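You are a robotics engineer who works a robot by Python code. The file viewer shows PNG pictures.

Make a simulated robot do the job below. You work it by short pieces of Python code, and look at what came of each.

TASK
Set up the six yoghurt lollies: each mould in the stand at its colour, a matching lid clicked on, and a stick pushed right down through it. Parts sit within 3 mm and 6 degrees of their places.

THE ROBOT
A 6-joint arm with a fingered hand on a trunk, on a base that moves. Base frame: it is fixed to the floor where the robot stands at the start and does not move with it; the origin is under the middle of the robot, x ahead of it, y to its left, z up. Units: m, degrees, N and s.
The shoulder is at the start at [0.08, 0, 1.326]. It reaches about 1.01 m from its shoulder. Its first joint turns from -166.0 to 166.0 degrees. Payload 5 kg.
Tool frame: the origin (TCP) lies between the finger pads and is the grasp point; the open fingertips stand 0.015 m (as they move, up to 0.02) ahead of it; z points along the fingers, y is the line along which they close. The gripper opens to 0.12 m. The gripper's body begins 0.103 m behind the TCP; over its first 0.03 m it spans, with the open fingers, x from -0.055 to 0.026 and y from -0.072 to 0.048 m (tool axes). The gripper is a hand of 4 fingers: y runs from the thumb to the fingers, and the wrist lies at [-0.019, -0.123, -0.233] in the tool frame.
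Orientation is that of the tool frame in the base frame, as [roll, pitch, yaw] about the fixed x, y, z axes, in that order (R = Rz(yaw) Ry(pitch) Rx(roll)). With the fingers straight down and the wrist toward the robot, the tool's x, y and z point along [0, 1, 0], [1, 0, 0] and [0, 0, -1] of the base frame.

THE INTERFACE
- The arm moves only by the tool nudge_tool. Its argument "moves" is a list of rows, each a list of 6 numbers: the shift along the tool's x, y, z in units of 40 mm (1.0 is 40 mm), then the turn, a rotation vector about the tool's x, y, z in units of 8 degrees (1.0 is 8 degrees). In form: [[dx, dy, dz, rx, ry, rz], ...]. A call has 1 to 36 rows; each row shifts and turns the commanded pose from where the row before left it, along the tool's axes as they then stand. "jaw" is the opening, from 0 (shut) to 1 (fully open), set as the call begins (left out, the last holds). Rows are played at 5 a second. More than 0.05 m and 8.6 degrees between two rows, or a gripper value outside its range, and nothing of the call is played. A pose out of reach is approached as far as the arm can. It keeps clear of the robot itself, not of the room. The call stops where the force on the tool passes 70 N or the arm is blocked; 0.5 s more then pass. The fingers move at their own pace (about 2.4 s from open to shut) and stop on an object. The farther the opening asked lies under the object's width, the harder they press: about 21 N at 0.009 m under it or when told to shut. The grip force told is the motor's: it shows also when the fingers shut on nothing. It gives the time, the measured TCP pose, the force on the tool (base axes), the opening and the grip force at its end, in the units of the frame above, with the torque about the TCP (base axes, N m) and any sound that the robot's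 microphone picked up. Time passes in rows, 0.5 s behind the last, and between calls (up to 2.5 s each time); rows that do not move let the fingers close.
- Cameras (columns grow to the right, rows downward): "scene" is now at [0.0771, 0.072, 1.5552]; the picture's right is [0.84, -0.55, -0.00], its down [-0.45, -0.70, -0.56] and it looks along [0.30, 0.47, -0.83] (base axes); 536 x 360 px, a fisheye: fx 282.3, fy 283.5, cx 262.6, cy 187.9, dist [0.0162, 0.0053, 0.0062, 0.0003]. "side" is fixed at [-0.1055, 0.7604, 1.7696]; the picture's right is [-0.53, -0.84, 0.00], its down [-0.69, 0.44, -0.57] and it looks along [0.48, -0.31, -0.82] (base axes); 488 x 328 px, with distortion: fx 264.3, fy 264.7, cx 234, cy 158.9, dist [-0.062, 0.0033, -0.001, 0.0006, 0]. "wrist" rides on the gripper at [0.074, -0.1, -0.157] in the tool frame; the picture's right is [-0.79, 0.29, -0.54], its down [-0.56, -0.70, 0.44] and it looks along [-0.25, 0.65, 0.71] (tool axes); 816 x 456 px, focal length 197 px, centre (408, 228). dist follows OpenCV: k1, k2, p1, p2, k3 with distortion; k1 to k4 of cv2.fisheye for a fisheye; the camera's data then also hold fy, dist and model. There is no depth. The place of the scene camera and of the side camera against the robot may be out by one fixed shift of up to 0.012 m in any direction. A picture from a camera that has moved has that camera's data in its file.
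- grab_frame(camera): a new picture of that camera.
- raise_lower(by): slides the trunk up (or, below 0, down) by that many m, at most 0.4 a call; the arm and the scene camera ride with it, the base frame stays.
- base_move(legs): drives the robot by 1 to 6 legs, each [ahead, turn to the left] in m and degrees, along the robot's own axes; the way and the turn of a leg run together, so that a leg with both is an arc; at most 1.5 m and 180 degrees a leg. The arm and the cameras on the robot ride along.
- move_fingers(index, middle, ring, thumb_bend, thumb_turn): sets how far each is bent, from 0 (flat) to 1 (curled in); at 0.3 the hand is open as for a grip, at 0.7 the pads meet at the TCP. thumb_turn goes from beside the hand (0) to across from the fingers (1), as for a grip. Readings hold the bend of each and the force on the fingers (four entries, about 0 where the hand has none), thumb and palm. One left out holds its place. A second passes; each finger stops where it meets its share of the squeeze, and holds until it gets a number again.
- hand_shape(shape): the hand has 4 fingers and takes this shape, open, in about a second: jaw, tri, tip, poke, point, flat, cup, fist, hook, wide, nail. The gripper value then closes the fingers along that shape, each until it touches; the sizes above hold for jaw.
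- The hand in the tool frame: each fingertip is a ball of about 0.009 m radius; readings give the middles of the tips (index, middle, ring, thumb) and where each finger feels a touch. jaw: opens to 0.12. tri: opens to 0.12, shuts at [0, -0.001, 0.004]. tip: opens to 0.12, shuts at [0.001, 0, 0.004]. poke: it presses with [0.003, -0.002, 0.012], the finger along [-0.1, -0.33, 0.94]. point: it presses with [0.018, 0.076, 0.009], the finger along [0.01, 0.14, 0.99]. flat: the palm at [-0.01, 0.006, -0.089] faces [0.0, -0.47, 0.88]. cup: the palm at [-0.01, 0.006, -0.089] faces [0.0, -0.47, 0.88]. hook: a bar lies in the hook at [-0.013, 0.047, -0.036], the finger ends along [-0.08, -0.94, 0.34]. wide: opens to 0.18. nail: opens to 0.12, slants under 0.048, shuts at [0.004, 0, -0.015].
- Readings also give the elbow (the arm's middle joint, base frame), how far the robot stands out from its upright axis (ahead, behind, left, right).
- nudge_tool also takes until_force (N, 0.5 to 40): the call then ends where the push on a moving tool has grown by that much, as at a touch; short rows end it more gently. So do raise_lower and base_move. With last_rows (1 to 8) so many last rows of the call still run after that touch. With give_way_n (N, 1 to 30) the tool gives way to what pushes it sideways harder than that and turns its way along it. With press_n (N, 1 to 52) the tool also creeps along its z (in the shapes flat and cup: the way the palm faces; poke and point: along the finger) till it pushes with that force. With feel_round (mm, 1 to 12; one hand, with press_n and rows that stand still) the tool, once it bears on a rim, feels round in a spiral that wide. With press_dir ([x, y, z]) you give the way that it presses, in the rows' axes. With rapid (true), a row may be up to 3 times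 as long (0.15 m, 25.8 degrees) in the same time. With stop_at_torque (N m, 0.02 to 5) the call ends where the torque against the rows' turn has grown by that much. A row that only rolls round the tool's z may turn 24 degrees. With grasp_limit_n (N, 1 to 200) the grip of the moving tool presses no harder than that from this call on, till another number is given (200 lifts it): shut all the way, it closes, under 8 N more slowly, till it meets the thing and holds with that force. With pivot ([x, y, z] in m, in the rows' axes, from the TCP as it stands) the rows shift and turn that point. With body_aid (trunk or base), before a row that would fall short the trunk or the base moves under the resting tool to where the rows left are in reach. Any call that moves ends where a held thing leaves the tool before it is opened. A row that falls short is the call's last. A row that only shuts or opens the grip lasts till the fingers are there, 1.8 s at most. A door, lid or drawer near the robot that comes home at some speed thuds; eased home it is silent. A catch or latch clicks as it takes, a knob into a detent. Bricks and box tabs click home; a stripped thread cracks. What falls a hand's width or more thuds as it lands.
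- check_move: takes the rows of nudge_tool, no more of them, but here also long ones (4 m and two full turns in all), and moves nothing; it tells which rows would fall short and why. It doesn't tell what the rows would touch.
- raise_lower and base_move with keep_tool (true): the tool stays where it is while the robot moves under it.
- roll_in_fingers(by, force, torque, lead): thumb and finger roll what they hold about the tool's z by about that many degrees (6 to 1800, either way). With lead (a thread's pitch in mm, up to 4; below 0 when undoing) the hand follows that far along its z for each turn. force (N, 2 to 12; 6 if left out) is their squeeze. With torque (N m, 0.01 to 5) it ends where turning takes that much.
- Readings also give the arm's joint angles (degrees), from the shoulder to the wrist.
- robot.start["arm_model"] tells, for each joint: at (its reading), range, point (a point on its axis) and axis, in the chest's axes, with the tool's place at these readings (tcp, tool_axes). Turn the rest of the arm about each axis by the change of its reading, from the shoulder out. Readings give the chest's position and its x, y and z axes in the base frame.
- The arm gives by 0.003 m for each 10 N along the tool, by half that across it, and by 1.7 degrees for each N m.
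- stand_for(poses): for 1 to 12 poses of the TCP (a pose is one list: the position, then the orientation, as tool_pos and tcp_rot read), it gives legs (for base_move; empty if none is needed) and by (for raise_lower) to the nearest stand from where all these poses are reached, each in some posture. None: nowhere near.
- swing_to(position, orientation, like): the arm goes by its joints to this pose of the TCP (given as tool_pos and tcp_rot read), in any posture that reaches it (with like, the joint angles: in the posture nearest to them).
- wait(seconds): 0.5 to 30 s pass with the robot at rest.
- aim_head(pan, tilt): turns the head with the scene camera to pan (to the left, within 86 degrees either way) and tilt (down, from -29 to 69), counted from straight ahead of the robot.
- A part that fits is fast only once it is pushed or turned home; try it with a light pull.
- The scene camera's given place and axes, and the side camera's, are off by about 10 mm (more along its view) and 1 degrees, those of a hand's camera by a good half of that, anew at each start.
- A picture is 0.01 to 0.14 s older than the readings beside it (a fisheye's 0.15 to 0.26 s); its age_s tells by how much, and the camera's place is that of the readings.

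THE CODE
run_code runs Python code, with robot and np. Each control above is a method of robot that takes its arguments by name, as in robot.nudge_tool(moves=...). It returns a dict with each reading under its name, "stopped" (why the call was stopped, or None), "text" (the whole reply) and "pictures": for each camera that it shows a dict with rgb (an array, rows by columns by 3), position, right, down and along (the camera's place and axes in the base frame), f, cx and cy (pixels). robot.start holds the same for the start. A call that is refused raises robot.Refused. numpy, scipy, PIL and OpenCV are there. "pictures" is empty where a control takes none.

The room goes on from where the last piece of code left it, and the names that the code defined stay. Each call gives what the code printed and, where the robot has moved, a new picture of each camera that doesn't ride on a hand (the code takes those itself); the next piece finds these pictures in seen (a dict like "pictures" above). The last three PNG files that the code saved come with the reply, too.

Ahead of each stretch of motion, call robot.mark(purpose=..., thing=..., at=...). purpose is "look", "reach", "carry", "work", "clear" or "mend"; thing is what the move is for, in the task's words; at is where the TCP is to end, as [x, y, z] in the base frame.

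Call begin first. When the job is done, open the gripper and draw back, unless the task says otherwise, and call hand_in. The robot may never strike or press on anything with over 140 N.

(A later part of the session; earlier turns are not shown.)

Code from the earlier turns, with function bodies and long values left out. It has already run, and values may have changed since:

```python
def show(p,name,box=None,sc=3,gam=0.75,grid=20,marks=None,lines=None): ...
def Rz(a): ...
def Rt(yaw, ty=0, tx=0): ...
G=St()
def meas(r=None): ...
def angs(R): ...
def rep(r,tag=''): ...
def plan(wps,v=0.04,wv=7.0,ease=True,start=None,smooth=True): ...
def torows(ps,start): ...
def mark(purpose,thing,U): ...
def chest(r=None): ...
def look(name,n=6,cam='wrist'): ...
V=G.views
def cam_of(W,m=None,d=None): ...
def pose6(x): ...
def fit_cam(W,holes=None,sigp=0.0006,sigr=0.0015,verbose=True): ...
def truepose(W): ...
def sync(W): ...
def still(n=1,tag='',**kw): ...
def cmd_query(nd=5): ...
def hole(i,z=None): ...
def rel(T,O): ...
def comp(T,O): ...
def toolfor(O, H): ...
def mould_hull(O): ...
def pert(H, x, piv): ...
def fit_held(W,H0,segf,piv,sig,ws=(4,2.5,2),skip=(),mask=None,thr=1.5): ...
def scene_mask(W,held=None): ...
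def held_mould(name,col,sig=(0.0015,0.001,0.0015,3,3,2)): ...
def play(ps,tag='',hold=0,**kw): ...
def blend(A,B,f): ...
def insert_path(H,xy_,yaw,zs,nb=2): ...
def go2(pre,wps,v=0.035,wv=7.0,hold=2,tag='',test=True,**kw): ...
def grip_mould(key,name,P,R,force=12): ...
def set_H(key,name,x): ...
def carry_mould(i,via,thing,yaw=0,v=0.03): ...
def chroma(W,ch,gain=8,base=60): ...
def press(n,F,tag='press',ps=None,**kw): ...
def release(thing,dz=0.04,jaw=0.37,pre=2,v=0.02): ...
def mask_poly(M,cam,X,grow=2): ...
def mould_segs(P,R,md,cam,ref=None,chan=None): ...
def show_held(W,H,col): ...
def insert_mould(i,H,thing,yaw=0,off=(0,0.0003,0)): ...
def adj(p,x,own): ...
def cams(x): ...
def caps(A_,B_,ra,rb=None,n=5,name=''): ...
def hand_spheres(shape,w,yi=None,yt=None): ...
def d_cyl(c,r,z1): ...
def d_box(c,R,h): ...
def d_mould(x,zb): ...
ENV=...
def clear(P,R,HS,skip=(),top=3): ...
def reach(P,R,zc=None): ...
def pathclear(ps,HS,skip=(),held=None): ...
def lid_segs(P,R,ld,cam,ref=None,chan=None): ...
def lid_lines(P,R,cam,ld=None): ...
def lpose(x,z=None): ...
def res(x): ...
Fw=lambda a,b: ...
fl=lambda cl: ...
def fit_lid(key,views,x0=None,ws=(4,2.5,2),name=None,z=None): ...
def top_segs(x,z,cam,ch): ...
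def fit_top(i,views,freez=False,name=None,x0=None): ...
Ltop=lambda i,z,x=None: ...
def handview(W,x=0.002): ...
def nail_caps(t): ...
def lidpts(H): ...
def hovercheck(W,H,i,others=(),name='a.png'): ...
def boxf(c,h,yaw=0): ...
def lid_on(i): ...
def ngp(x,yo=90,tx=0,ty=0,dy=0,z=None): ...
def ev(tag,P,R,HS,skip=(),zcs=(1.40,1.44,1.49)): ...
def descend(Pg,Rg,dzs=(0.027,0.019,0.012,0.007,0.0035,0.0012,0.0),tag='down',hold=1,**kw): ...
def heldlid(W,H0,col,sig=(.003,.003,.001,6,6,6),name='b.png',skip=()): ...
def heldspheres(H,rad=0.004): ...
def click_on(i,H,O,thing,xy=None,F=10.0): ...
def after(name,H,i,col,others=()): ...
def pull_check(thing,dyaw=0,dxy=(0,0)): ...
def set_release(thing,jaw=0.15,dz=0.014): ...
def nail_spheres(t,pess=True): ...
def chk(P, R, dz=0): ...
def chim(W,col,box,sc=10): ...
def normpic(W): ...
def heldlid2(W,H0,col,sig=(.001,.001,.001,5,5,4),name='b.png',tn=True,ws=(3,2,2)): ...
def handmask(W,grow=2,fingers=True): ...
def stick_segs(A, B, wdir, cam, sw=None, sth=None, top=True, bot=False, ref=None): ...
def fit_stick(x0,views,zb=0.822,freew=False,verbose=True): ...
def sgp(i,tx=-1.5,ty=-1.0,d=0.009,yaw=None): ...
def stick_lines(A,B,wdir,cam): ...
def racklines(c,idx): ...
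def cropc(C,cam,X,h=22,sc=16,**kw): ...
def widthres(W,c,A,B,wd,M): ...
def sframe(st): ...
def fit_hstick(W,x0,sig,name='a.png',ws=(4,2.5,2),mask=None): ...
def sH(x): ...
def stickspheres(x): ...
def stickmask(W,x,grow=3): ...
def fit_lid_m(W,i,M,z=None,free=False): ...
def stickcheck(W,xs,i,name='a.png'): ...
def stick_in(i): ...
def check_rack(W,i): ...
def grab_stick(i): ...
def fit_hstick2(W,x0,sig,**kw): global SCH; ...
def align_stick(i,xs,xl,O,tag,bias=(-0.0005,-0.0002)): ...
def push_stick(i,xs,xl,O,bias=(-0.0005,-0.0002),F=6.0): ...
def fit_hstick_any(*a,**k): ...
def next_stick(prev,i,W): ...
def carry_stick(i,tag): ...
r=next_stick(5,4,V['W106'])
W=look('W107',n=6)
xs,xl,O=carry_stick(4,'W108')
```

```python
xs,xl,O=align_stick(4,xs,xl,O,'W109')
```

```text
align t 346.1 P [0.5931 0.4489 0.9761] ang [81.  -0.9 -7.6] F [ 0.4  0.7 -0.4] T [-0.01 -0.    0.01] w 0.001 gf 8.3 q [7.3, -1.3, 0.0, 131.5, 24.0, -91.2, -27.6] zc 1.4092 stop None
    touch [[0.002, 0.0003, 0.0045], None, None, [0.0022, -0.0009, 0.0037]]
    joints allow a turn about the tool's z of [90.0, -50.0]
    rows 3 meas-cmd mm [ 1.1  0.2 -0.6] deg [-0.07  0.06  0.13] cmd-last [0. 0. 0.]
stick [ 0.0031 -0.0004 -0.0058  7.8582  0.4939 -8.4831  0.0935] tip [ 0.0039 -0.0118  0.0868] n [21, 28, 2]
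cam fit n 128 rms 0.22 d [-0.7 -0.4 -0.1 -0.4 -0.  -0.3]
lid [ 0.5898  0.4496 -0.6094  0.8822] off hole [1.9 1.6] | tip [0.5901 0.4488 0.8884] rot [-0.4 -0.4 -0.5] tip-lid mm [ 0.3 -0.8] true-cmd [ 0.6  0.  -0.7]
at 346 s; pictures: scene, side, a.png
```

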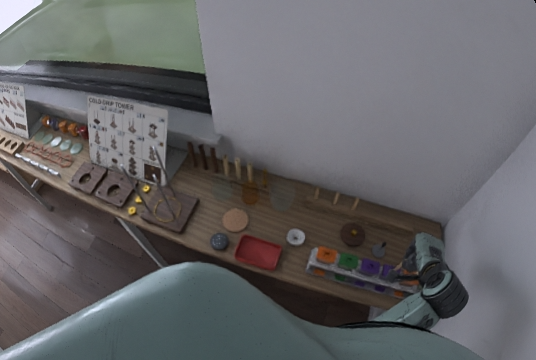

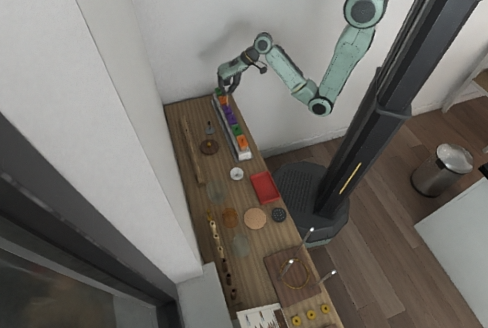

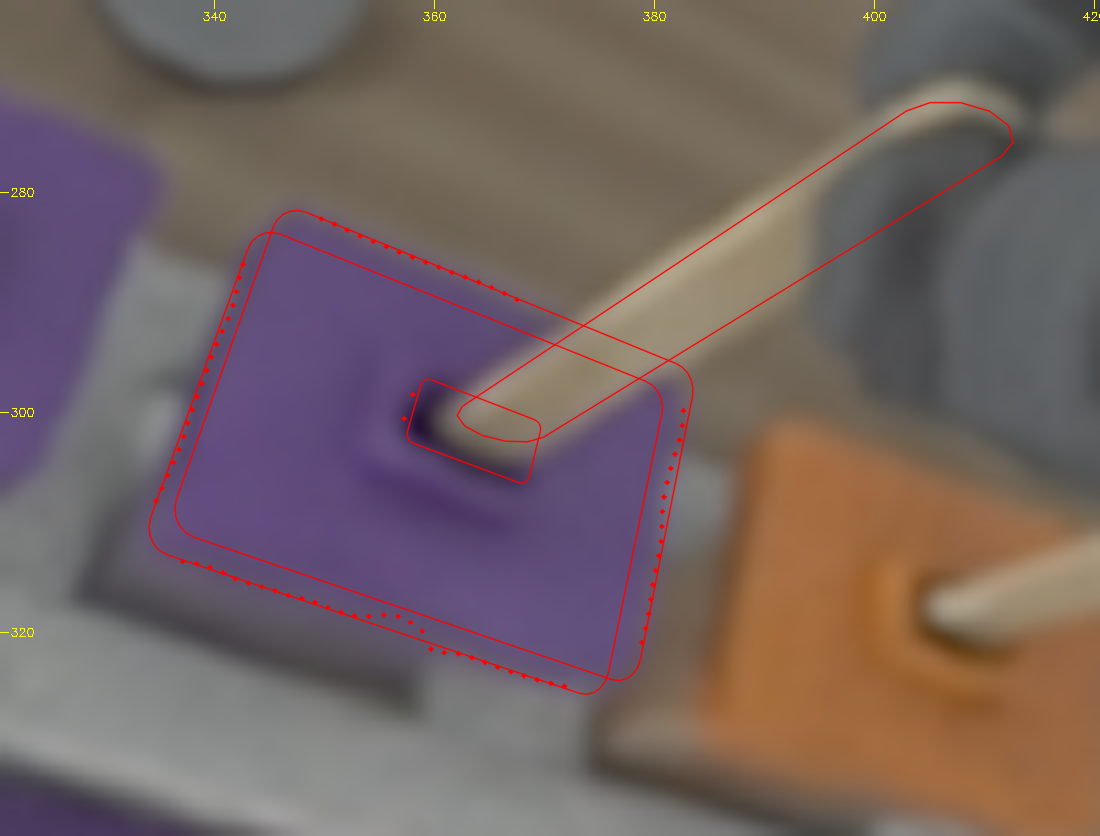

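```python
z=push_stick(4,xs,xl,O); print(z)
W=look('W110')
import inspect
```

```text
insert t 349.6 P [0.5912 0.4491 0.9187] ang [81.  -0.9 -7.6] F [-0.2 -0.1  0.5] T [ 0.    0.03 -0.01] w 0.001 gf 9.1 q [7.0, -5.5, 0.0, 125.2, 24.1, -81.5, -31.6] zc 1.4091 stop stopped in row 13: the force on the tool changed by as much as was asked; the commanded pose now lies on the row's line, as far along as the tool got
    touch [[0.0022, 0.0008, 0.004], None, None, [0.0023, -0.0009, 0.0034]]
    joints allow a turn about the tool's z of [100.0, -60.0]
    stopped in row 13 the force on the tool changed by as much as was asked; the commanded pose now lies on the row's line, as far along as the tool got
    rows 13 meas-cmd mm [ 0.3  0.3 -1.6] deg [-0.09  0.07  0.15] cmd-last [-0.6 -0.3  4.5]
tip z 0.831
press t 350.8 P [0.5902 0.4495 0.9174] ang [81.  -0.9 -7.8] F [-0.3 -0.8  5.4] T [ 0.   -0.02 -0.03] w 0.0012 gf 8.9 q [6.9, -5.9, 0.0, 124.9, 24.1, -80.7, -31.8] zc 1.4089 stop None
    mean force [0.08, -0.56, 4.05]
    touch [[0.0019, 0.0013, 0.0031], None, None, [0.0021, -0.0011, 0.0045]]
    joints allow a turn about the tool's z of [100.0, -60.0]
    rows 5 meas-cmd mm [-0.4  0.2  4. ] deg [0.1  0.05 0.14] cmd-last [-0.3  0.5 -6.9]
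     [[0.0028, 0.0087, 0.0033], [-0.0112, -0.0031, -0.0695], [-0.0331, -0.0044, -0.0781], [0.0009, -0.0078, 0.003]] [[0.0019, 0.0013, 0.0031], None, None, [0.0021, -0.0011, 0.0045]] [8.5, 0.0, 0.0, 0.1, 9.2, 0.0]
tip z 0.8297
0.8297414166046758
at 351 s; pictures: scene, side
```

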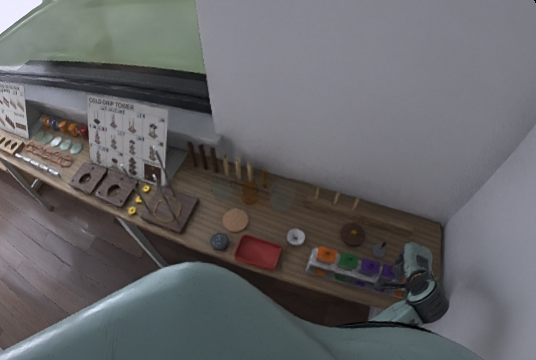

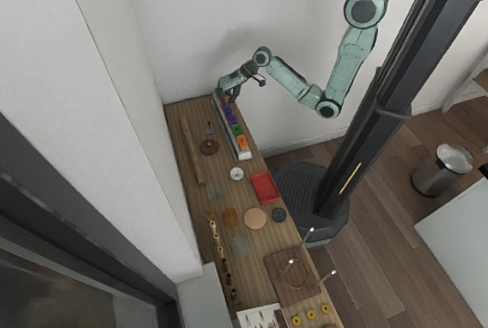

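```python
P,R=G.cmd; print(P,angs(R))
for i in (3,2,1):
    h=hole(i)
    for z in (0.993,0.976,0.95,0.912):
        Pq=np.array([h[0]+0.004,h[1]+0.001,z])
        print(i,z,reach(Pq,R,1.409))
    Pg,Rg=sgp(i,tx=-6.0,ty=-0.8,yaw=81.0); print('grab',i,Pg,reach(Pg,Rg,1.409))
```

```text
[0.5906 0.4493 0.9134] [80.8653 -0.9622 -7.7082]
3 0.993 (array([ -3.,  -6., 140.,  17., -92., -19.]), np.float64(0.0))
3 0.976 (array([ -3.,  -8., 138.,  17., -88., -20.]), np.float64(0.0))
3 0.95 (array([ -3., -10., 135.,  17., -83., -21.]), np.float64(0.0))
3 0.912 (array([ -3., -12., 130.,  18., -76., -24.]), np.float64(0.0))
grab 3 [0.4449 0.6615 0.8894] (array([-28.,  11., 101.,   0., -69.,  -1.]), np.float64(0.0))
2 0.993 (array([-17., -10., 144.,   8., -89.,  -9.]), np.float64(0.0))
2 0.976 (array([-17., -12., 142.,   8., -86., -10.]), np.float64(0.0))
2 0.95 (array([-17., -15., 139.,   8., -80., -10.]), np.float64(0.0))
2 0.912 (array([-17., -17., 134.,   8., -73., -12.]), np.float64(0.0))
grab 2 [0.3768 0.662  0.8896] (array([-37.,  10., 102.,  -6., -70.,   8.]), np.float64(0.0))
1 0.993 (array([-34., -13., 146.,  -4., -89.,   3.]), np.float64(0.0))
1 0.976 (array([-34., -14., 144.,  -4., -85.,   3.]), np.float64(0.0))
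1 0.95 (array([-34., -17., 141.,  -4., -79.,   3.]), np.float64(0.0))
1 0.912 (array([-34., -19., 135.,  -4., -72.,   4.]), np.float64(0.0))
grab 1 [0.3092 0.6623 0.8899] (array([-46.,  11., 101., -13., -71.,  16.]), np.float64(0.0))
at 351 s; pictures: none, as the robot has not moved
```

```python
r=next_stick(4,3,W); print(r['fingertips'],r['finger forces'])
```

```text
stick 3 top moved px [ 0.19 -0.27]
release t 354.5 P [0.5912 0.4505 0.9488] ang [80.9 -0.9 -7.6] F [-0.1 -0.2  0.5] T [-0.01 -0.02 -0.02] w 0.0192 gf 0.0 q [6.9, -3.6, 0.0, 128.7, 23.8, -86.5, -29.3] zc 1.4091 stop None
    joints allow a turn about the tool's z of [100.0, -50.0]
    rows 7 meas-cmd mm [0.6 0.7 0.8] deg [-0.1   0.08  0.03] cmd-last [0. 0. 0.]
[(10.8, 'stick3', 'thumb', 11), (15.9, 's_in4', 'thumb', 0), (28.3, 'wallB', 'index', 11), (54.9, 'col4', 'thumb', 0), (54.9, 'stick2', 'thumb', 11)]
reach t 357.3 P [0.4435 0.6614 0.9107] ang [80.8 -0.6 -5.7] F [-0.5 -0.   0.1] T [-0.    0.02  0.01] w 0.0192 gf 0.0 q [-28.3, 12.1, 0.0, 103.4, -0.1, -72.7, -0.8] zc 1.4091 stop None
    joints allow a turn about the tool's z of [100.0, -130.0]
    rows 12 meas-cmd mm [-1.4  0.2 -0.7] deg [-0.26  0.24 -0.2 ] cmd-last [0. 0. 0.]
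down t 358.4 P [0.4445 0.6622 0.8892] ang [80.8 -0.6 -6. ] F [ 0.4 -0.   0. ] T [-0.04 -0.01  0.03] w 0.0192 gf 0.0 q [-28.2, 11.3, 0.0, 100.8, 0.0, -69.2, -0.9] zc 1.4091 stop None
    joints allow a turn about the tool's z of [110.0, -170.0]
    rows 4 meas-cmd mm [-0.4  0.7 -0.2] deg [ 0.03  0.2  -0.2 ] cmd-last [0. 0. 0.]
    [[0.0023, 0.0168, 0.0051], [-0.0106, -0.0047, -0.0568], [-0.0322, -0.0079, -0.0656], [0.0, -0.0178, 0.0029]] [0.0, 0.0, 0.0, 0.0, 0.1, 0.0]
pinch t 360.7 P [0.4443 0.6619 0.8894] ang [80.8 -0.6 -6. ] F [0.1 0.2 0. ] T [ 0.04 -0.    0.03] w 0.0005 gf 8.9 q [-28.2, 11.3, 0.0, 100.8, 0.0, -69.2, -0.9] zc 1.4091 stop None
    mean force [-0.11, -0.31, 0.19]
    touch [[0.0018, 0.0011, 0.0047], None, None, [0.0014, -0.0005, 0.0043]]
    joints allow a turn about the tool's z of [110.0, -170.0]
    tips [[0.0027, 0.0068, 0.0052], [-0.0116, -0.0028, -0.0675], [-0.0334, -0.0072, -0.0764], [-0.0001, -0.0089, 0.0034]] ff [7.7, 0.1, 0.1, 0.0, 7.7, 0.1]
[[0.0027, 0.0068, 0.0052], [-0.0116, -0.0028, -0.0675], [-0.0334, -0.0072, -0.0764], [-0.0001, -0.0089, 0.0034]] [7.7, 0.1, 0.1, 0.0, 7.7, 0.1]
at 361 s; pictures: scene, side
```

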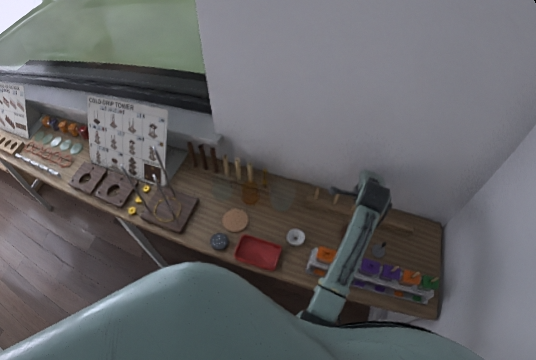

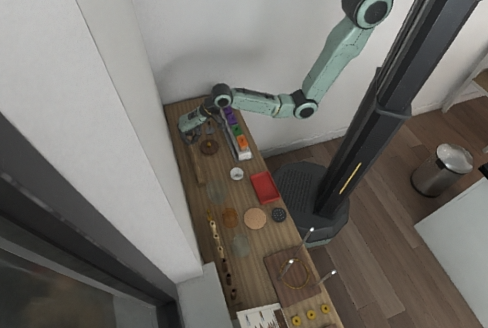

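```python
xs,xl,O=carry_stick(3,'W111')
```

```text
[(32.4, 'wallB', 'index', 0), (52.9, 'stick2', 'thumb', 0)] [(8.2, 'col3', 'stick', 9), (12.7, 'lid3', 'stick', 9), (17.7, 'm3', 'stick', 9)]
carry t 364.0 P [0.5231 0.4481 0.9837] ang [79.8  0.4 -7.7] F [-0.   0.2  0.3] T [ 0.   -0.02 -0.01] w 0.0004 gf 8.3 q [-2.9, -6.8, 0.0, 138.7, 17.5, -90.0, -18.0] zc 1.4091 stop None
    mean force [0.32, -0.63, 0.02]
    touch [[0.0022, 0.0004, 0.0038], None, None, [0.0008, -0.0004, 0.0035]]
    joints allow a turn about the tool's z of [80.0, -50.0]
    rows 16 meas-cmd mm [ 0.7 -1.2  1.1] deg [ 0.12  0.08 -0.13] cmd-last [0. 0. 0.]
[[0.0027, 0.0068, 0.0052], [-0.0107, -0.0033, -0.069], [-0.0329, -0.0054, -0.0779], [-0.0001, -0.0089, 0.0034]] [7.9, 0.0, 0.0, 0.0, 7.9, 0.0]
stick [  0.0012  -0.0006  -0.0058   8.2574   0.4751 -11.4948   0.0935] tip [ 0.0019 -0.0126  0.0867] n [21, 29, 2]
cam fit n 100 rms 0.18 d [ 0.1 -0.7 -0.1 -0.6 -0.3 -1.2]
lid [ 0.5215  0.45   -0.6106  0.8822] off hole [1.7 1.4] | tip [0.5203 0.4481 0.8961] rot [-0.5  0.9  1.2] tip-lid mm [-1.2 -1.9] true-cmd [ 0.4 -0.7  1.1]
at 364 s; pictures: scene, side, b.png, a.png
```

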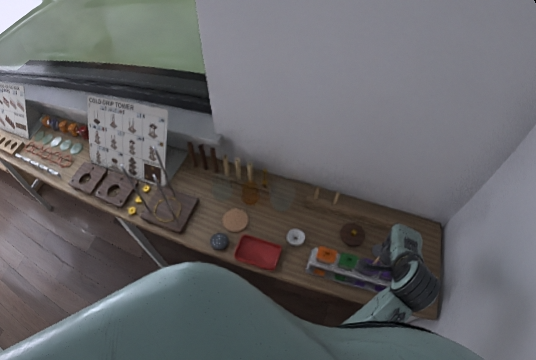

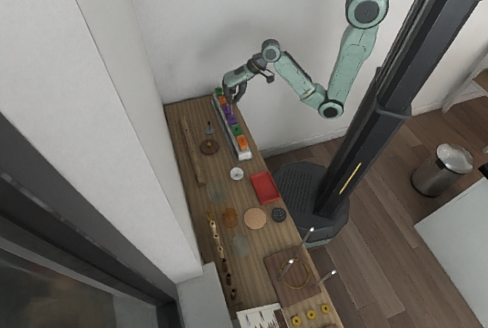

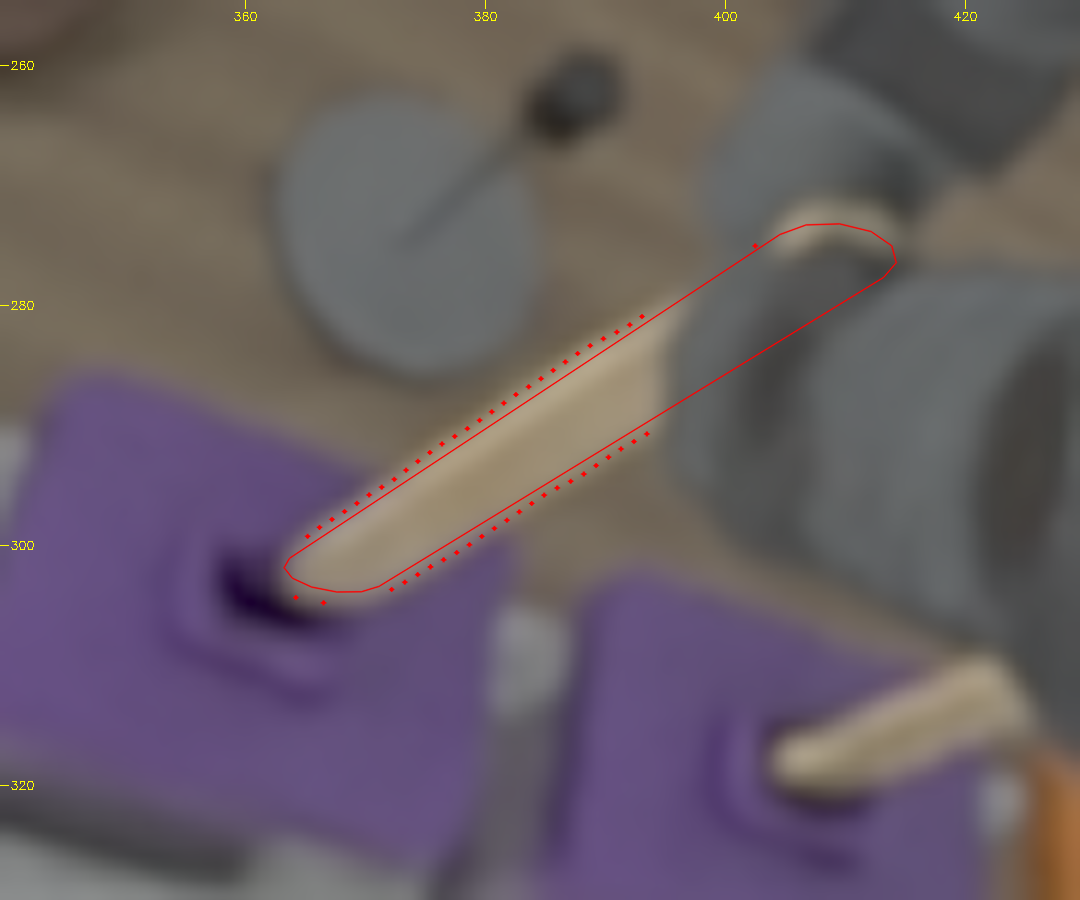

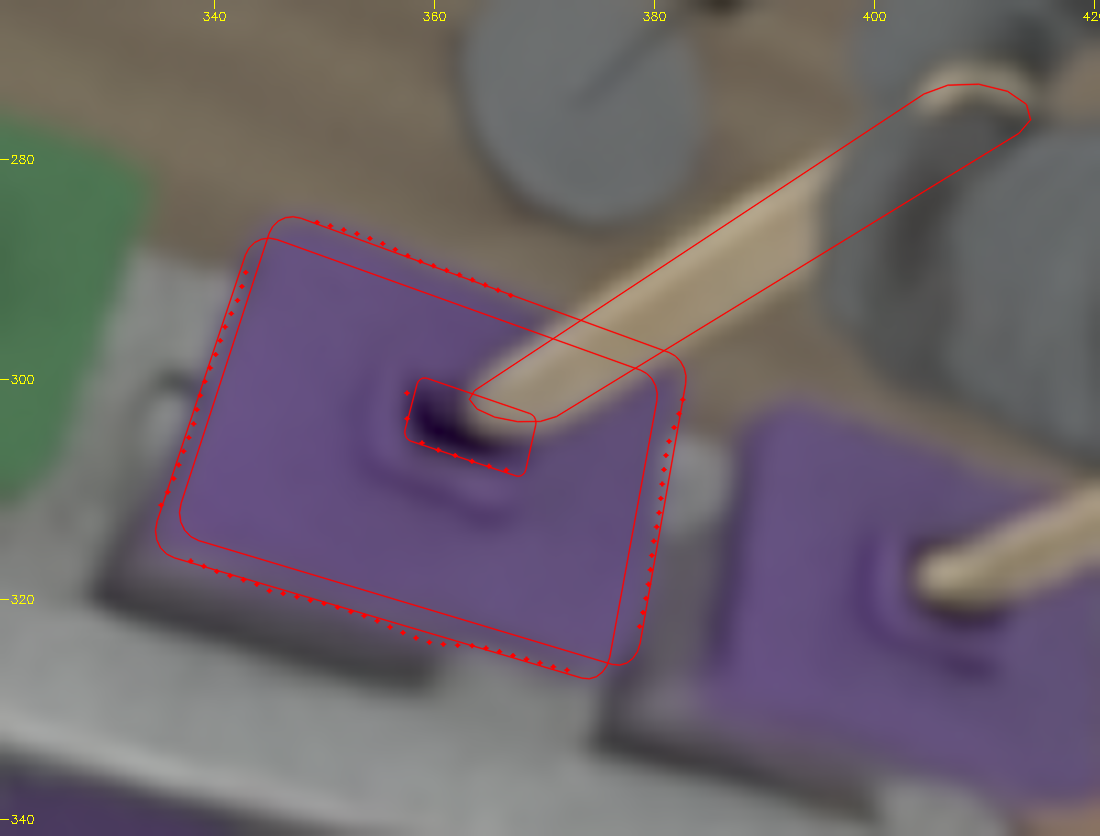

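```python
xs,xl,O=align_stick(3,xs,xl,O,'W112')
```

```text
align t 364.9 P [0.5223 0.4495 0.9762] ang [78.3 -0.4 -8. ] F [-0.4  0.1  0. ] T [-0.01 -0.02 -0.03] w 0.0004 gf 8.9 q [-4.4, -8.2, 0.0, 138.3, 15.1, -87.3, -16.9] zc 1.4091 stop None
    touch [[0.0018, 0.0007, 0.0039], None, None, [0.0016, -0.0007, 0.0044]]
    joints allow a turn about the tool's z of [80.0, -60.0]
    rows 3 meas-cmd mm [ 0.3 -0.4 -0.5] deg [-0.24  0.12 -0.08] cmd-last [0. 0. 0.]
stick [  0.0011  -0.0006  -0.0058   8.3165  -0.7213 -11.3611   0.0935] tip [ 0.0001 -0.0127  0.0867] n [19, 28, 2]
cam fit n 100 rms 0.27 d [-0.5  0.9  0.4  0.6 -0.4  0.1]
lid [ 0.5216  0.4501 -0.19    0.8822] off hole [1.8 1.5] | tip [0.5219 0.4497 0.8885] rot [-0.5 -1.1 -0.3] tip-lid mm [ 0.3 -0.5] true-cmd [-0.5  0.3 -0.5]
at 365 s; pictures: scene, side, a.png
```

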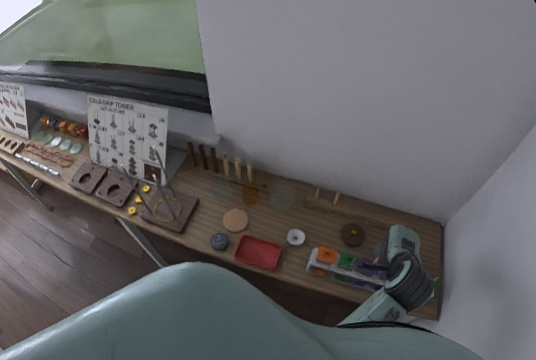

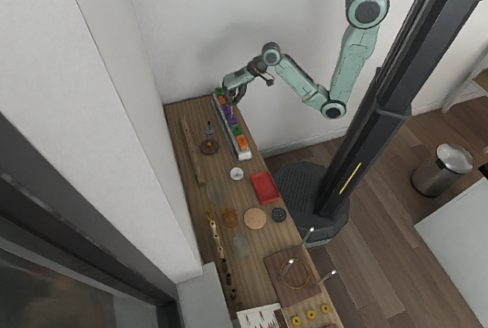

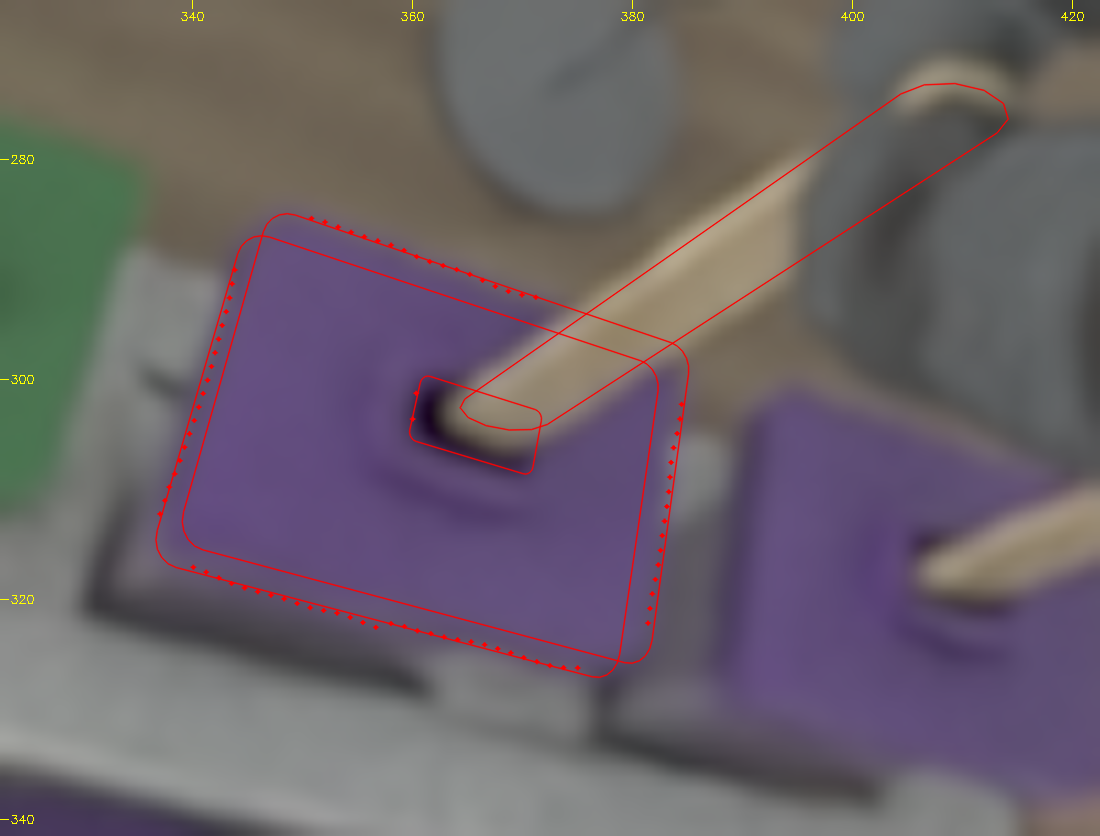

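```python
z=push_stick(3,xs,xl,O); print(z)
W=look('W113')
```

```text
insert t 368.3 P [0.5225 0.4509 0.9202] ang [78.3 -0.4 -8.1] F [-0.7  0.3  0.5] T [ 0.   -0.01  0.01] w 0.0005 gf 9.2 q [-4.4, -12.5, 0.0, 131.4, 15.6, -76.4, -19.9] zc 1.409 stop stopped in row 13: the force on the tool changed by as much as was asked; the commanded pose now lies on the row's line, as far along as the tool got
    touch [[0.0019, 0.0008, 0.0037], None, None, [0.0018, -0.0007, 0.0046]]
    joints allow a turn about the tool's z of [90.0, -70.0]
    stopped in row 13 the force on the tool changed by as much as was asked; the commanded pose now lies on the row's line, as far along as the tool got
    rows 13 meas-cmd mm [ 0.3  0.2 -0.2] deg [-0.11  0.08 -0.12] cmd-last [0.7 0.6 4.8]
tip z 0.8326
press t 369.5 P [0.5215 0.4509 0.9181] ang [78.4 -0.3 -8.2] F [-0.2 -0.6  6.2] T [-0.02  0.04  0.01] w 0.0005 gf 9.1 q [-4.4, -12.7, 0.0, 131.3, 15.6, -76.0, -20.0] zc 1.4091 stop None
    mean force [-0.17, -0.71, 4.45]
    touch [[0.0024, 0.0012, 0.0039], None, None, [0.0019, -0.0013, 0.0043]]
    joints allow a turn about the tool's z of [90.0, -70.0]
    rows 5 meas-cmd mm [-0.4  0.   1.6] deg [ 0.01  0.15 -0.01] cmd-last [-0.3  0.2 -3.8]
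     [[0.0027, 0.0068, 0.0052], [-0.0107, -0.0033, -0.069], [-0.0329, -0.0054, -0.0779], [-0.0001, -0.0089, 0.0034]] [[0.0024, 0.0012, 0.0039], None, None, [0.0019, -0.0013, 0.0043]] [8.7, 0.1, 0.0, 0.1, 9.0, 0.0]
tip z 0.8305
0.8304586986712761
at 370 s; pictures: scene, side
```

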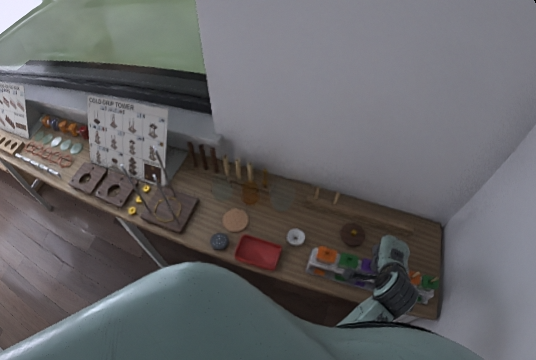

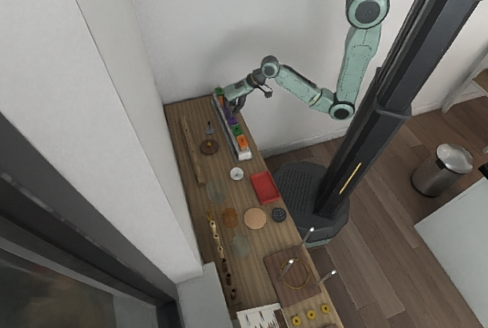

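```python
print(check_rack(W,2),check_rack(W,1))
P,R=G.cmd; up=np.array([P[0],P[1]+0.0005,0.948]); up2=up+[-0.006,0.012,0.016]; mark('clear','stick',up2)
go2(2,[(up,R),(up2,R)],v=0.016,hold=0,jaw=0.14,tag='release'); stick_in(3)
Wa=look('W114')
mark('reach','stick',up2)
r=robot.base_move(legs=[[-0.06,0]],keep_tool=True); rep(r,'base'); print(r['text'][:1500])
G.cmd=cmd_query()[:2]; print(G.cmd[0],angs(G.cmd[1]),meas()[0],chest())
W=look('W115',n=10); scene_mask(W); fit_cam(W,sigp=0.003,sigr=0.005); scene_mask(Wa); fit_cam(Wa,sigp=0.003,sigr=0.005)
```

```text
stick 2 top moved px [ 0.29 -0.1 ]
stick 1 top moved px [ 0.54 -0.28]
0.3016003355154631 0.6098043941397457
release t 373.4 P [0.5171 0.4641 0.9648] ang [78.3 -0.3 -8. ] F [0.9 0.  0.4] T [-0.    0.01  0.01] w 0.0188 gf 0.1 q [-7.0, -7.8, 0.0, 135.6, 13.4, -84.5, -15.6] zc 1.4091 stop None
    joints allow a turn about the tool's z of [80.0, -60.0]
    rows 8 meas-cmd mm [1.2 0.8 0.8] deg [-0.19  0.19 -0.11] cmd-last [0. 0. 0.]
base t 375.1 P [0.5168 0.4639 0.9647] ang [78.4 -0.3 -8.1] F [ 0.6  0.2 -0.6] T [ 0.01 -0.04  0.01] w 0.0188 gf 0.1 q [-5.7, 0.4, 0.0, 126.9, 14.3, -84.4, -16.7] zc 1.4095 stop None
t: 375.1
tool_pos: [0.6108, 0.3304, 0.9647]
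tcp_rot: [171.9, 0.3, 154.9]
ft_force: [0.6, 0.1, -0.6]
ft_torque: [0.0, -0.04, 0.01]
grip_width: 0.0188
grip_force: 0.1
shape: tip
bend: [0.64, 0.93, 0.95, 0.64, 1.0]
finger forces: [0.0, 0.0, 0.0, 0.0, 0.1, 0.1]
fingertips: [[0.0006, 0.0183, 0.0049], [-0.0103, -0.0039, -0.0564], [-0.0332, -0.0081, -0.0656], [0.0012, -0.0187, 0.0029]]
joint angles: [-5.7, 0.4, 0.0, 126.9, 14.3, -84.4, -16.7]
elbow: [0.3532, -0.0213, 1.0031]
trunk travel left (down, up): [-0.688, 0.152]
robot x, y, heading: [0.2624, -0.1038, 38.4]
stands out: [0.596, 0.296, 0.338, 0.338]
chest position: [0.2588, -0.1005, 1.4095]
chest axes: [[0.7825, 0.6226, 0.0009], [-0.6226, 0.7825, 0.0], [-0.0007, -0.0005, 1.0]]
head pan, tilt: [56.9, 56.1]
[0.5172 0.4642 0.9634] [78.4174 -0.3646 -8.0278] [0.5168 0.4639 0.9647] (array([ 0.2751, -0.0373,  1.4095]), array([[ 0.6155, -0.7881, -0.0006],
       [ 0.7881,  0.6155, -0.0006],
       [ 0.0009,  0.    ,  1.    ]]))
cam fit n 101 rms 0.23 d [ 0.2 -0.2 -0.1  0.1 -0.5 -0.9]
cam fit n 103 rms 0.20 d [-0.   0.5 -0.2  0.3 -1.6 -1.2]
at 375 s; pictures: scene, side
```

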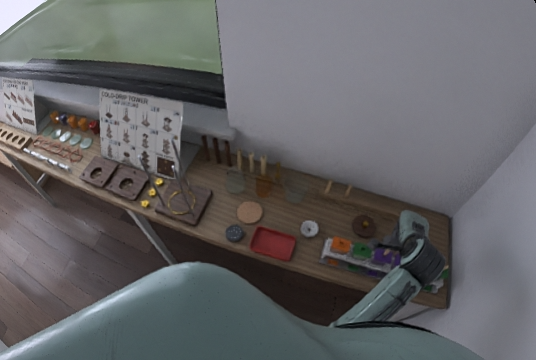

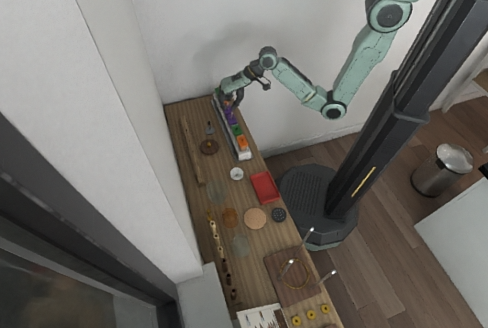

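```python
print(check_rack(W,2))
Rq=Rt(79,-0.5,-8)
for i in (2,1):
    h=hole(i); print(i,[chk(np.array([h[0]+0.004,h[1]+0.001,z]),Rq) for z in (0.993,0.91)])
def grab_stick2(i):
    Pg,Rg=sgp(i,tx=-6.0,ty=-0.8,yaw=81.0); P,R=G.cmd
    mark('reach','stick',Pg)
    wps=[(0.5*(P+Pg)*[1,1,0]+[0,0,0.958],Rg),(Pg+[0.005,-0.008,0.042],Rg),(Pg+[0,-0.0003,0.022],Rg)]
    ps,_=plan(wps,0.03); HT=hand_spheres('tip',0.018); pc=pathclear(ps,HT); print(pc); assert pc[0][0]>3
    go2(0,wps,v=0.03,hold=0,tag='reach')
    descend(Pg,Rg,dzs=(0.016,0.009,0.003,0.0),hold=0)
    r=still(5,'pinch',jaw=0.0,grasp_limit_n=9); return r
r=grab_stick2(2)
```

```text
stick 2 top moved px [ 0.25 -0.32]
0.4055686071763031
2 ['ok', 'ok']
1 ['ok', 'ok']
[(10.5, 'stick2', 'thumb', 10), (22.1, 's_in3', 'thumb', 0), (27.8, 'wallB', 'index', 10), (54.7, 'stick1', 'thumb', 10), (61.2, 'col3', 'thumb', 0)]
reach t 377.8 P [0.3786 0.6624 0.9132] ang [80.8 -0.9 -5.9] F [-0.7  0.2 -0.1] T [-0.    0.02 -0.03] w 0.0188 gf 0.1 q [-32.7, 18.0, 0.0, 95.3, -3.5, -70.5, 3.4] zc 1.409 stop None
    joints allow a turn about the tool's z of [130.0, -130.0]
    rows 11 meas-cmd mm [1.8 0.7 1.6] deg [-0.11 -0.08 -0.2 ] cmd-last [0. 0. 0.]
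down t 379.1 P [0.377  0.663  0.8885] ang [80.8 -0.9 -6. ] F [-0.4 -0.7 -0.4] T [-0.03  0.02 -0.03] w 0.0188 gf 0.0 q [-32.8, 17.2, 0.0, 92.3, -3.6, -66.7, 3.8] zc 1.409 stop None
    joints allow a turn about the tool's z of [130.0, -120.0]
    rows 4 meas-cmd mm [ 0.3  1.  -1.1] deg [-0.02 -0.1  -0.2 ] cmd-last [0. 0. 0.]
    [[0.0006, 0.0183, 0.0049], [-0.0103, -0.0039, -0.0564], [-0.0332, -0.0081, -0.0656], [0.0012, -0.0187, 0.0029]] [0.1, 0.1, 0.0, 0.1, 0.1, 0.1]
pinch t 381.4 P [0.3772 0.6631 0.8886] ang [80.8 -0.9 -6. ] F [-1.1  0.   0.8] T [ 0.01  0.   -0.01] w 0.0007 gf 8.9 q [-32.7, 17.2, 0.0, 92.3, -3.6, -66.6, 3.8] zc 1.409 stop None
    mean force [0.28, 0.12, 0.1]
    touch [[0.0023, 0.0013, 0.0044], None, None, [0.0026, -0.0005, 0.004]]
    joints allow a turn about the tool's z of [130.0, -120.0]
    tips [[0.0024, 0.0067, 0.0049], [-0.0113, -0.0036, -0.0676], [-0.0328, -0.0059, -0.0776], [0.0002, -0.0078, 0.0027]] ff [7.5, 0.0, 0.1, 0.0, 7.4, 0.1]
at 381 s; pictures: scene, side
```

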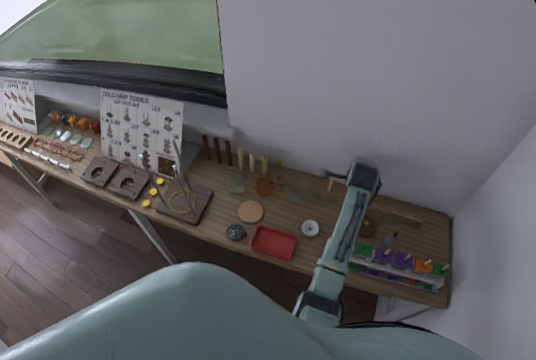

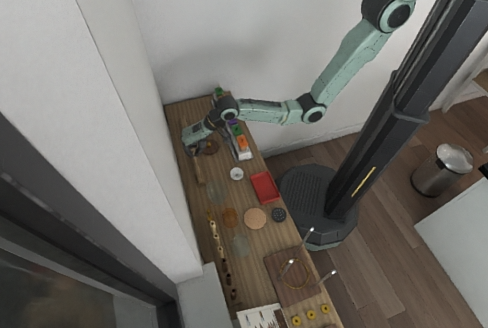

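```python
xs,xl,O=carry_stick(2,'W116')
```

```text
[(31.9, 'wallB', 'index', 0), (52.6, 'stick1', 'thumb', 0)] [(8.2, 'col2', 'stick', 9), (12.7, 'lid2', 'stick', 9), (17.7, 'm2', 'stick', 9)]
carry t 384.7 P [0.4557 0.4505 0.9827] ang [79.8  0.4 -7.5] F [0.1 0.3 0.1] T [-0.01 -0.06 -0.01] w 0.0003 gf 9.4 q [-13.2, -2.9, 0.0, 134.5, 10.4, -88.1, -10.5] zc 1.409 stop None
    mean force [0.4, -0.42, -0.23]
    touch [[0.0024, 0.0018, 0.0047], None, None, [0.001, -0.0006, 0.0043]]
    joints allow a turn about the tool's z of [70.0, -60.0]
    rows 16 meas-cmd mm [1.3 0.6 0.1] deg [-0.08  0.12 -0.13] cmd-last [0. 0. 0.]
[[0.0033, 0.0076, 0.0046], [-0.0108, -0.0029, -0.0686], [-0.0331, -0.0052, -0.0767], [0.0002, -0.0078, 0.0027]] [7.6, 0.0, 0.0, 0.0, 7.7, 0.1]
stick [ 0.0023 -0.0002 -0.0058  8.2578  0.8462 -9.245   0.0935] tip [ 0.0035 -0.0122  0.0867] n [21, 32, 2]
cam fit n 81 rms 0.29 d [ 0.  -0.1  0.2 -0.1 -0.2 -1.3]
lid [0.4531 0.4502 0.9985 0.8822] off hole [1.3 0.8] | tip [0.451  0.4513 0.8945] rot [-0.6  1.4 -1. ] tip-lid mm [-2.1  1.1] true-cmd [ 0.9  1.5 -0.6]
at 385 s; pictures: scene, side, b.png, a.png
```

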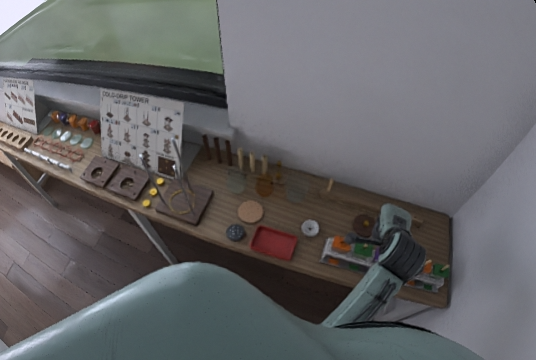

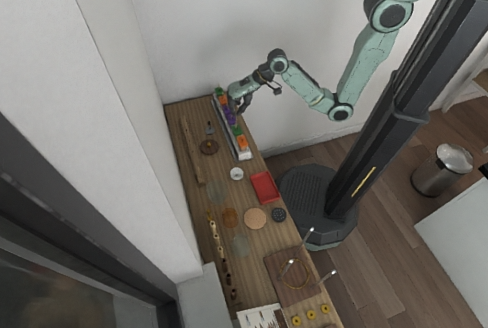

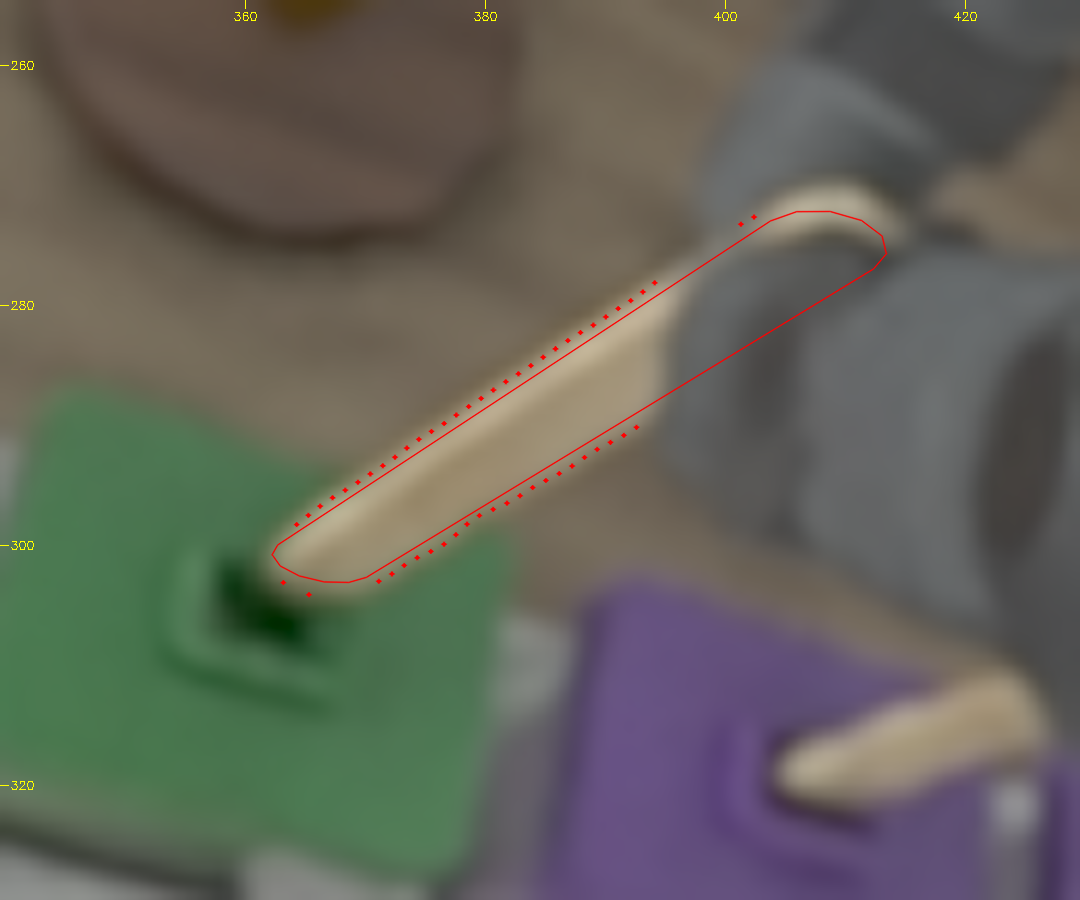

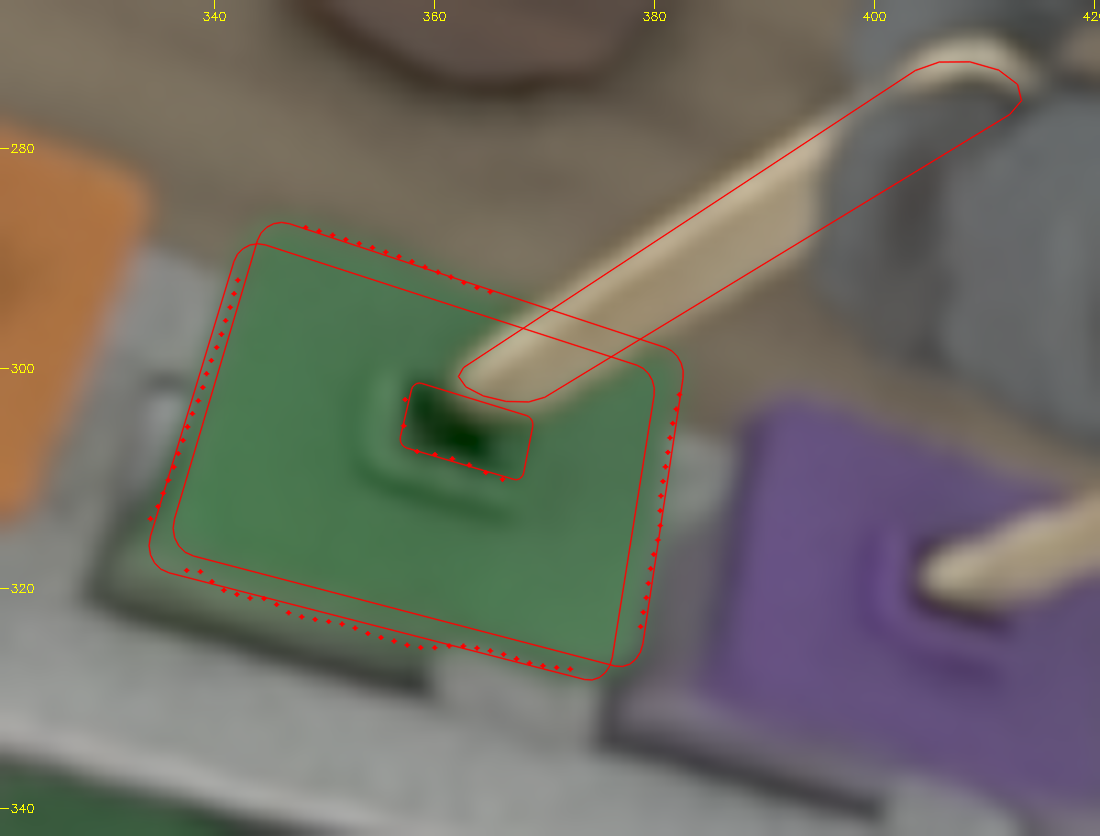

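```python
xs,xl,O=align_stick(2,xs,xl,O,'W117')
```

```text
align t 385.8 P [0.4531 0.4488 0.978 ] ang [80.9 -0.7 -8.1] F [-0.7  0.   0.5] T [-0.03  0.    0.01] w 0.0002 gf 8.5 q [-13.6, -4.0, 0.0, 134.4, 10.2, -86.2, -12.1] zc 1.409 stop None
    touch [[0.0021, 0.0009, 0.004], None, None, [0.0014, -0.0002, 0.0043]]
    joints allow a turn about the tool's z of [80.0, -60.0]
    rows 3 meas-cmd mm [-1.4  0.1  1.4] deg [-0.13  0.17  0.29] cmd-last [0. 0. 0.]
stick [ 0.0023 -0.0002 -0.0058  7.9511  0.331  -9.1734  0.0935] tip [ 0.0028 -0.0118  0.0868] n [20, 28, 2]
cam fit n 85 rms 0.25 d [ 0.6 -0.3 -0.1 -0.3 -0.5 -1.3]
lid [0.4533 0.4503 1.143  0.8822] off hole [1.5 0.9] | tip [0.4528 0.4502 0.8896] rot [ 0.1 -0.4 -0. ] tip-lid mm [-0.6 -0.1] true-cmd [-0.1  0.8  0.6]
at 386 s; pictures: scene, side, a.png
```

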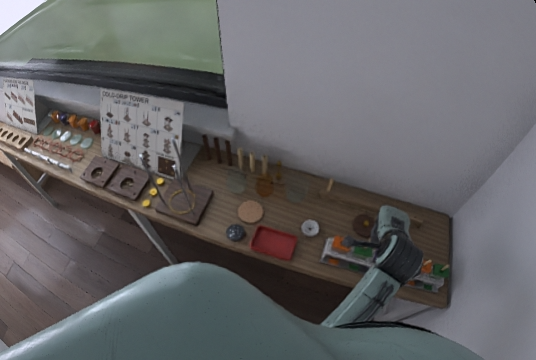

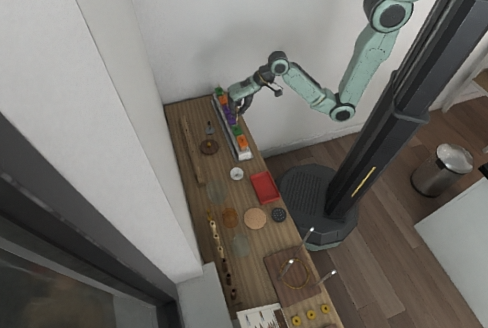

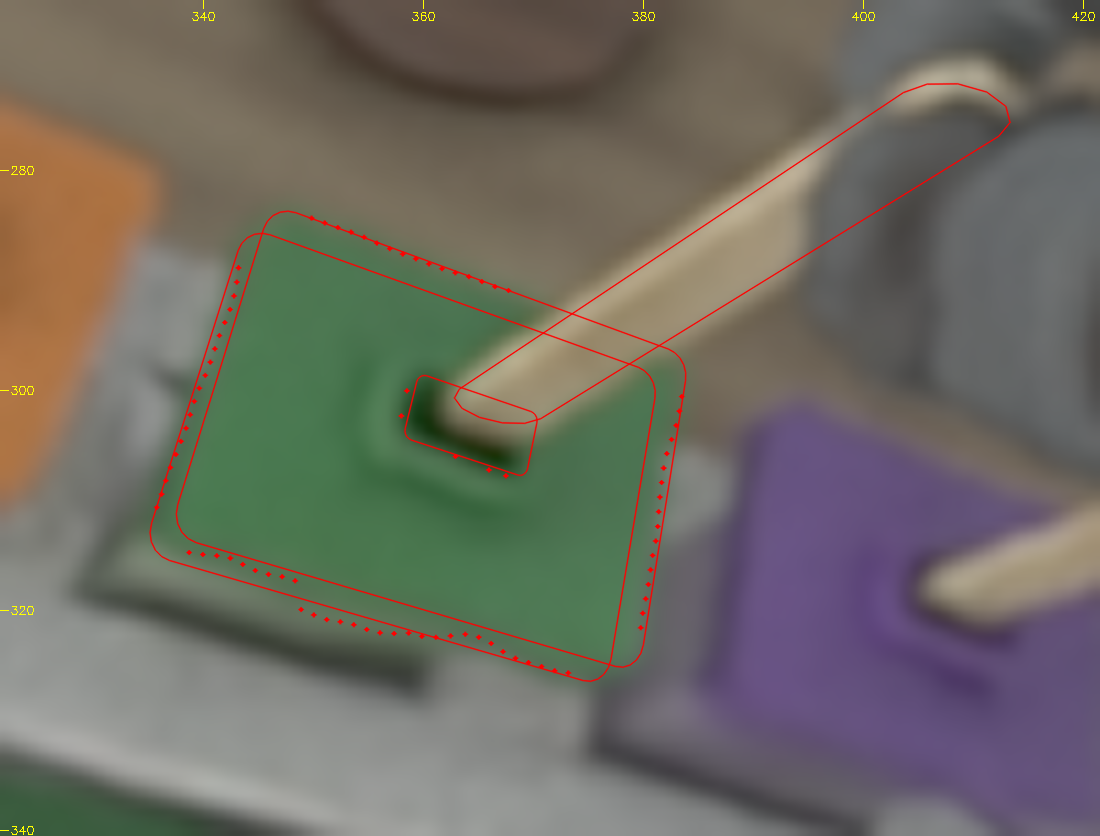

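```python
z=push_stick(2,xs,xl,O); print(z)
W=look('W118')
```

```text
insert t 389.2 P [0.4544 0.4489 0.9192] ang [80.8 -0.8 -8.3] F [ 0.   0.  -0.6] T [0.03 0.03 0.  ] w 0.0001 gf 9.4 q [-13.5, -8.7, 0.0, 127.8, 10.6, -74.9, -14.1] zc 1.4089 stop stopped in row 13: the force on the tool changed by as much as was asked; the commanded pose now lies on the row's line, as far along as the tool got
    touch [[0.0015, 0.0004, 0.0039], None, None, [0.0024, -0.0014, 0.0039]]
    joints allow a turn about the tool's z of [90.0, -80.0]
    stopped in row 13 the force on the tool changed by as much as was asked; the commanded pose now lies on the row's line, as far along as the tool got
    rows 13 meas-cmd mm [0.1 0.3 0.6] deg [0.05 0.07 0.2 ] cmd-last [-0.2 -0.   4.1]
tip z 0.8316
press t 390.4 P [0.4554 0.4484 0.9181] ang [80.8 -0.7 -8.5] F [-0.1  0.8  5.4] T [-0.01  0.03 -0.03] w 0.0001 gf 9.0 q [-13.5, -8.8, 0.0, 127.7, 10.7, -74.5, -14.2] zc 1.409 stop None
    mean force [-0.2, 0.0, 4.63]
    touch [[0.0024, 0.0008, 0.0043], None, None, [0.0014, -0.0008, 0.005]]
    joints allow a turn about the tool's z of [90.0, -80.0]
    rows 5 meas-cmd mm [ 1.1 -0.   3. ] deg [0.28 0.11 0.21] cmd-last [ 0.  -0.1 -3.5]
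     [[0.0033, 0.0076, 0.0046], [-0.0108, -0.0029, -0.0686], [-0.0331, -0.0052, -0.0767], [0.0009, -0.0083, 0.0029]] [[0.0024, 0.0008, 0.0043], None, None, [0.0014, -0.0008, 0.005]] [8.8, 0.0, 0.0, 0.0, 8.8, 0.1]
tip z 0.8305
0.8304821294627549
at 390 s; pictures: scene, side
```

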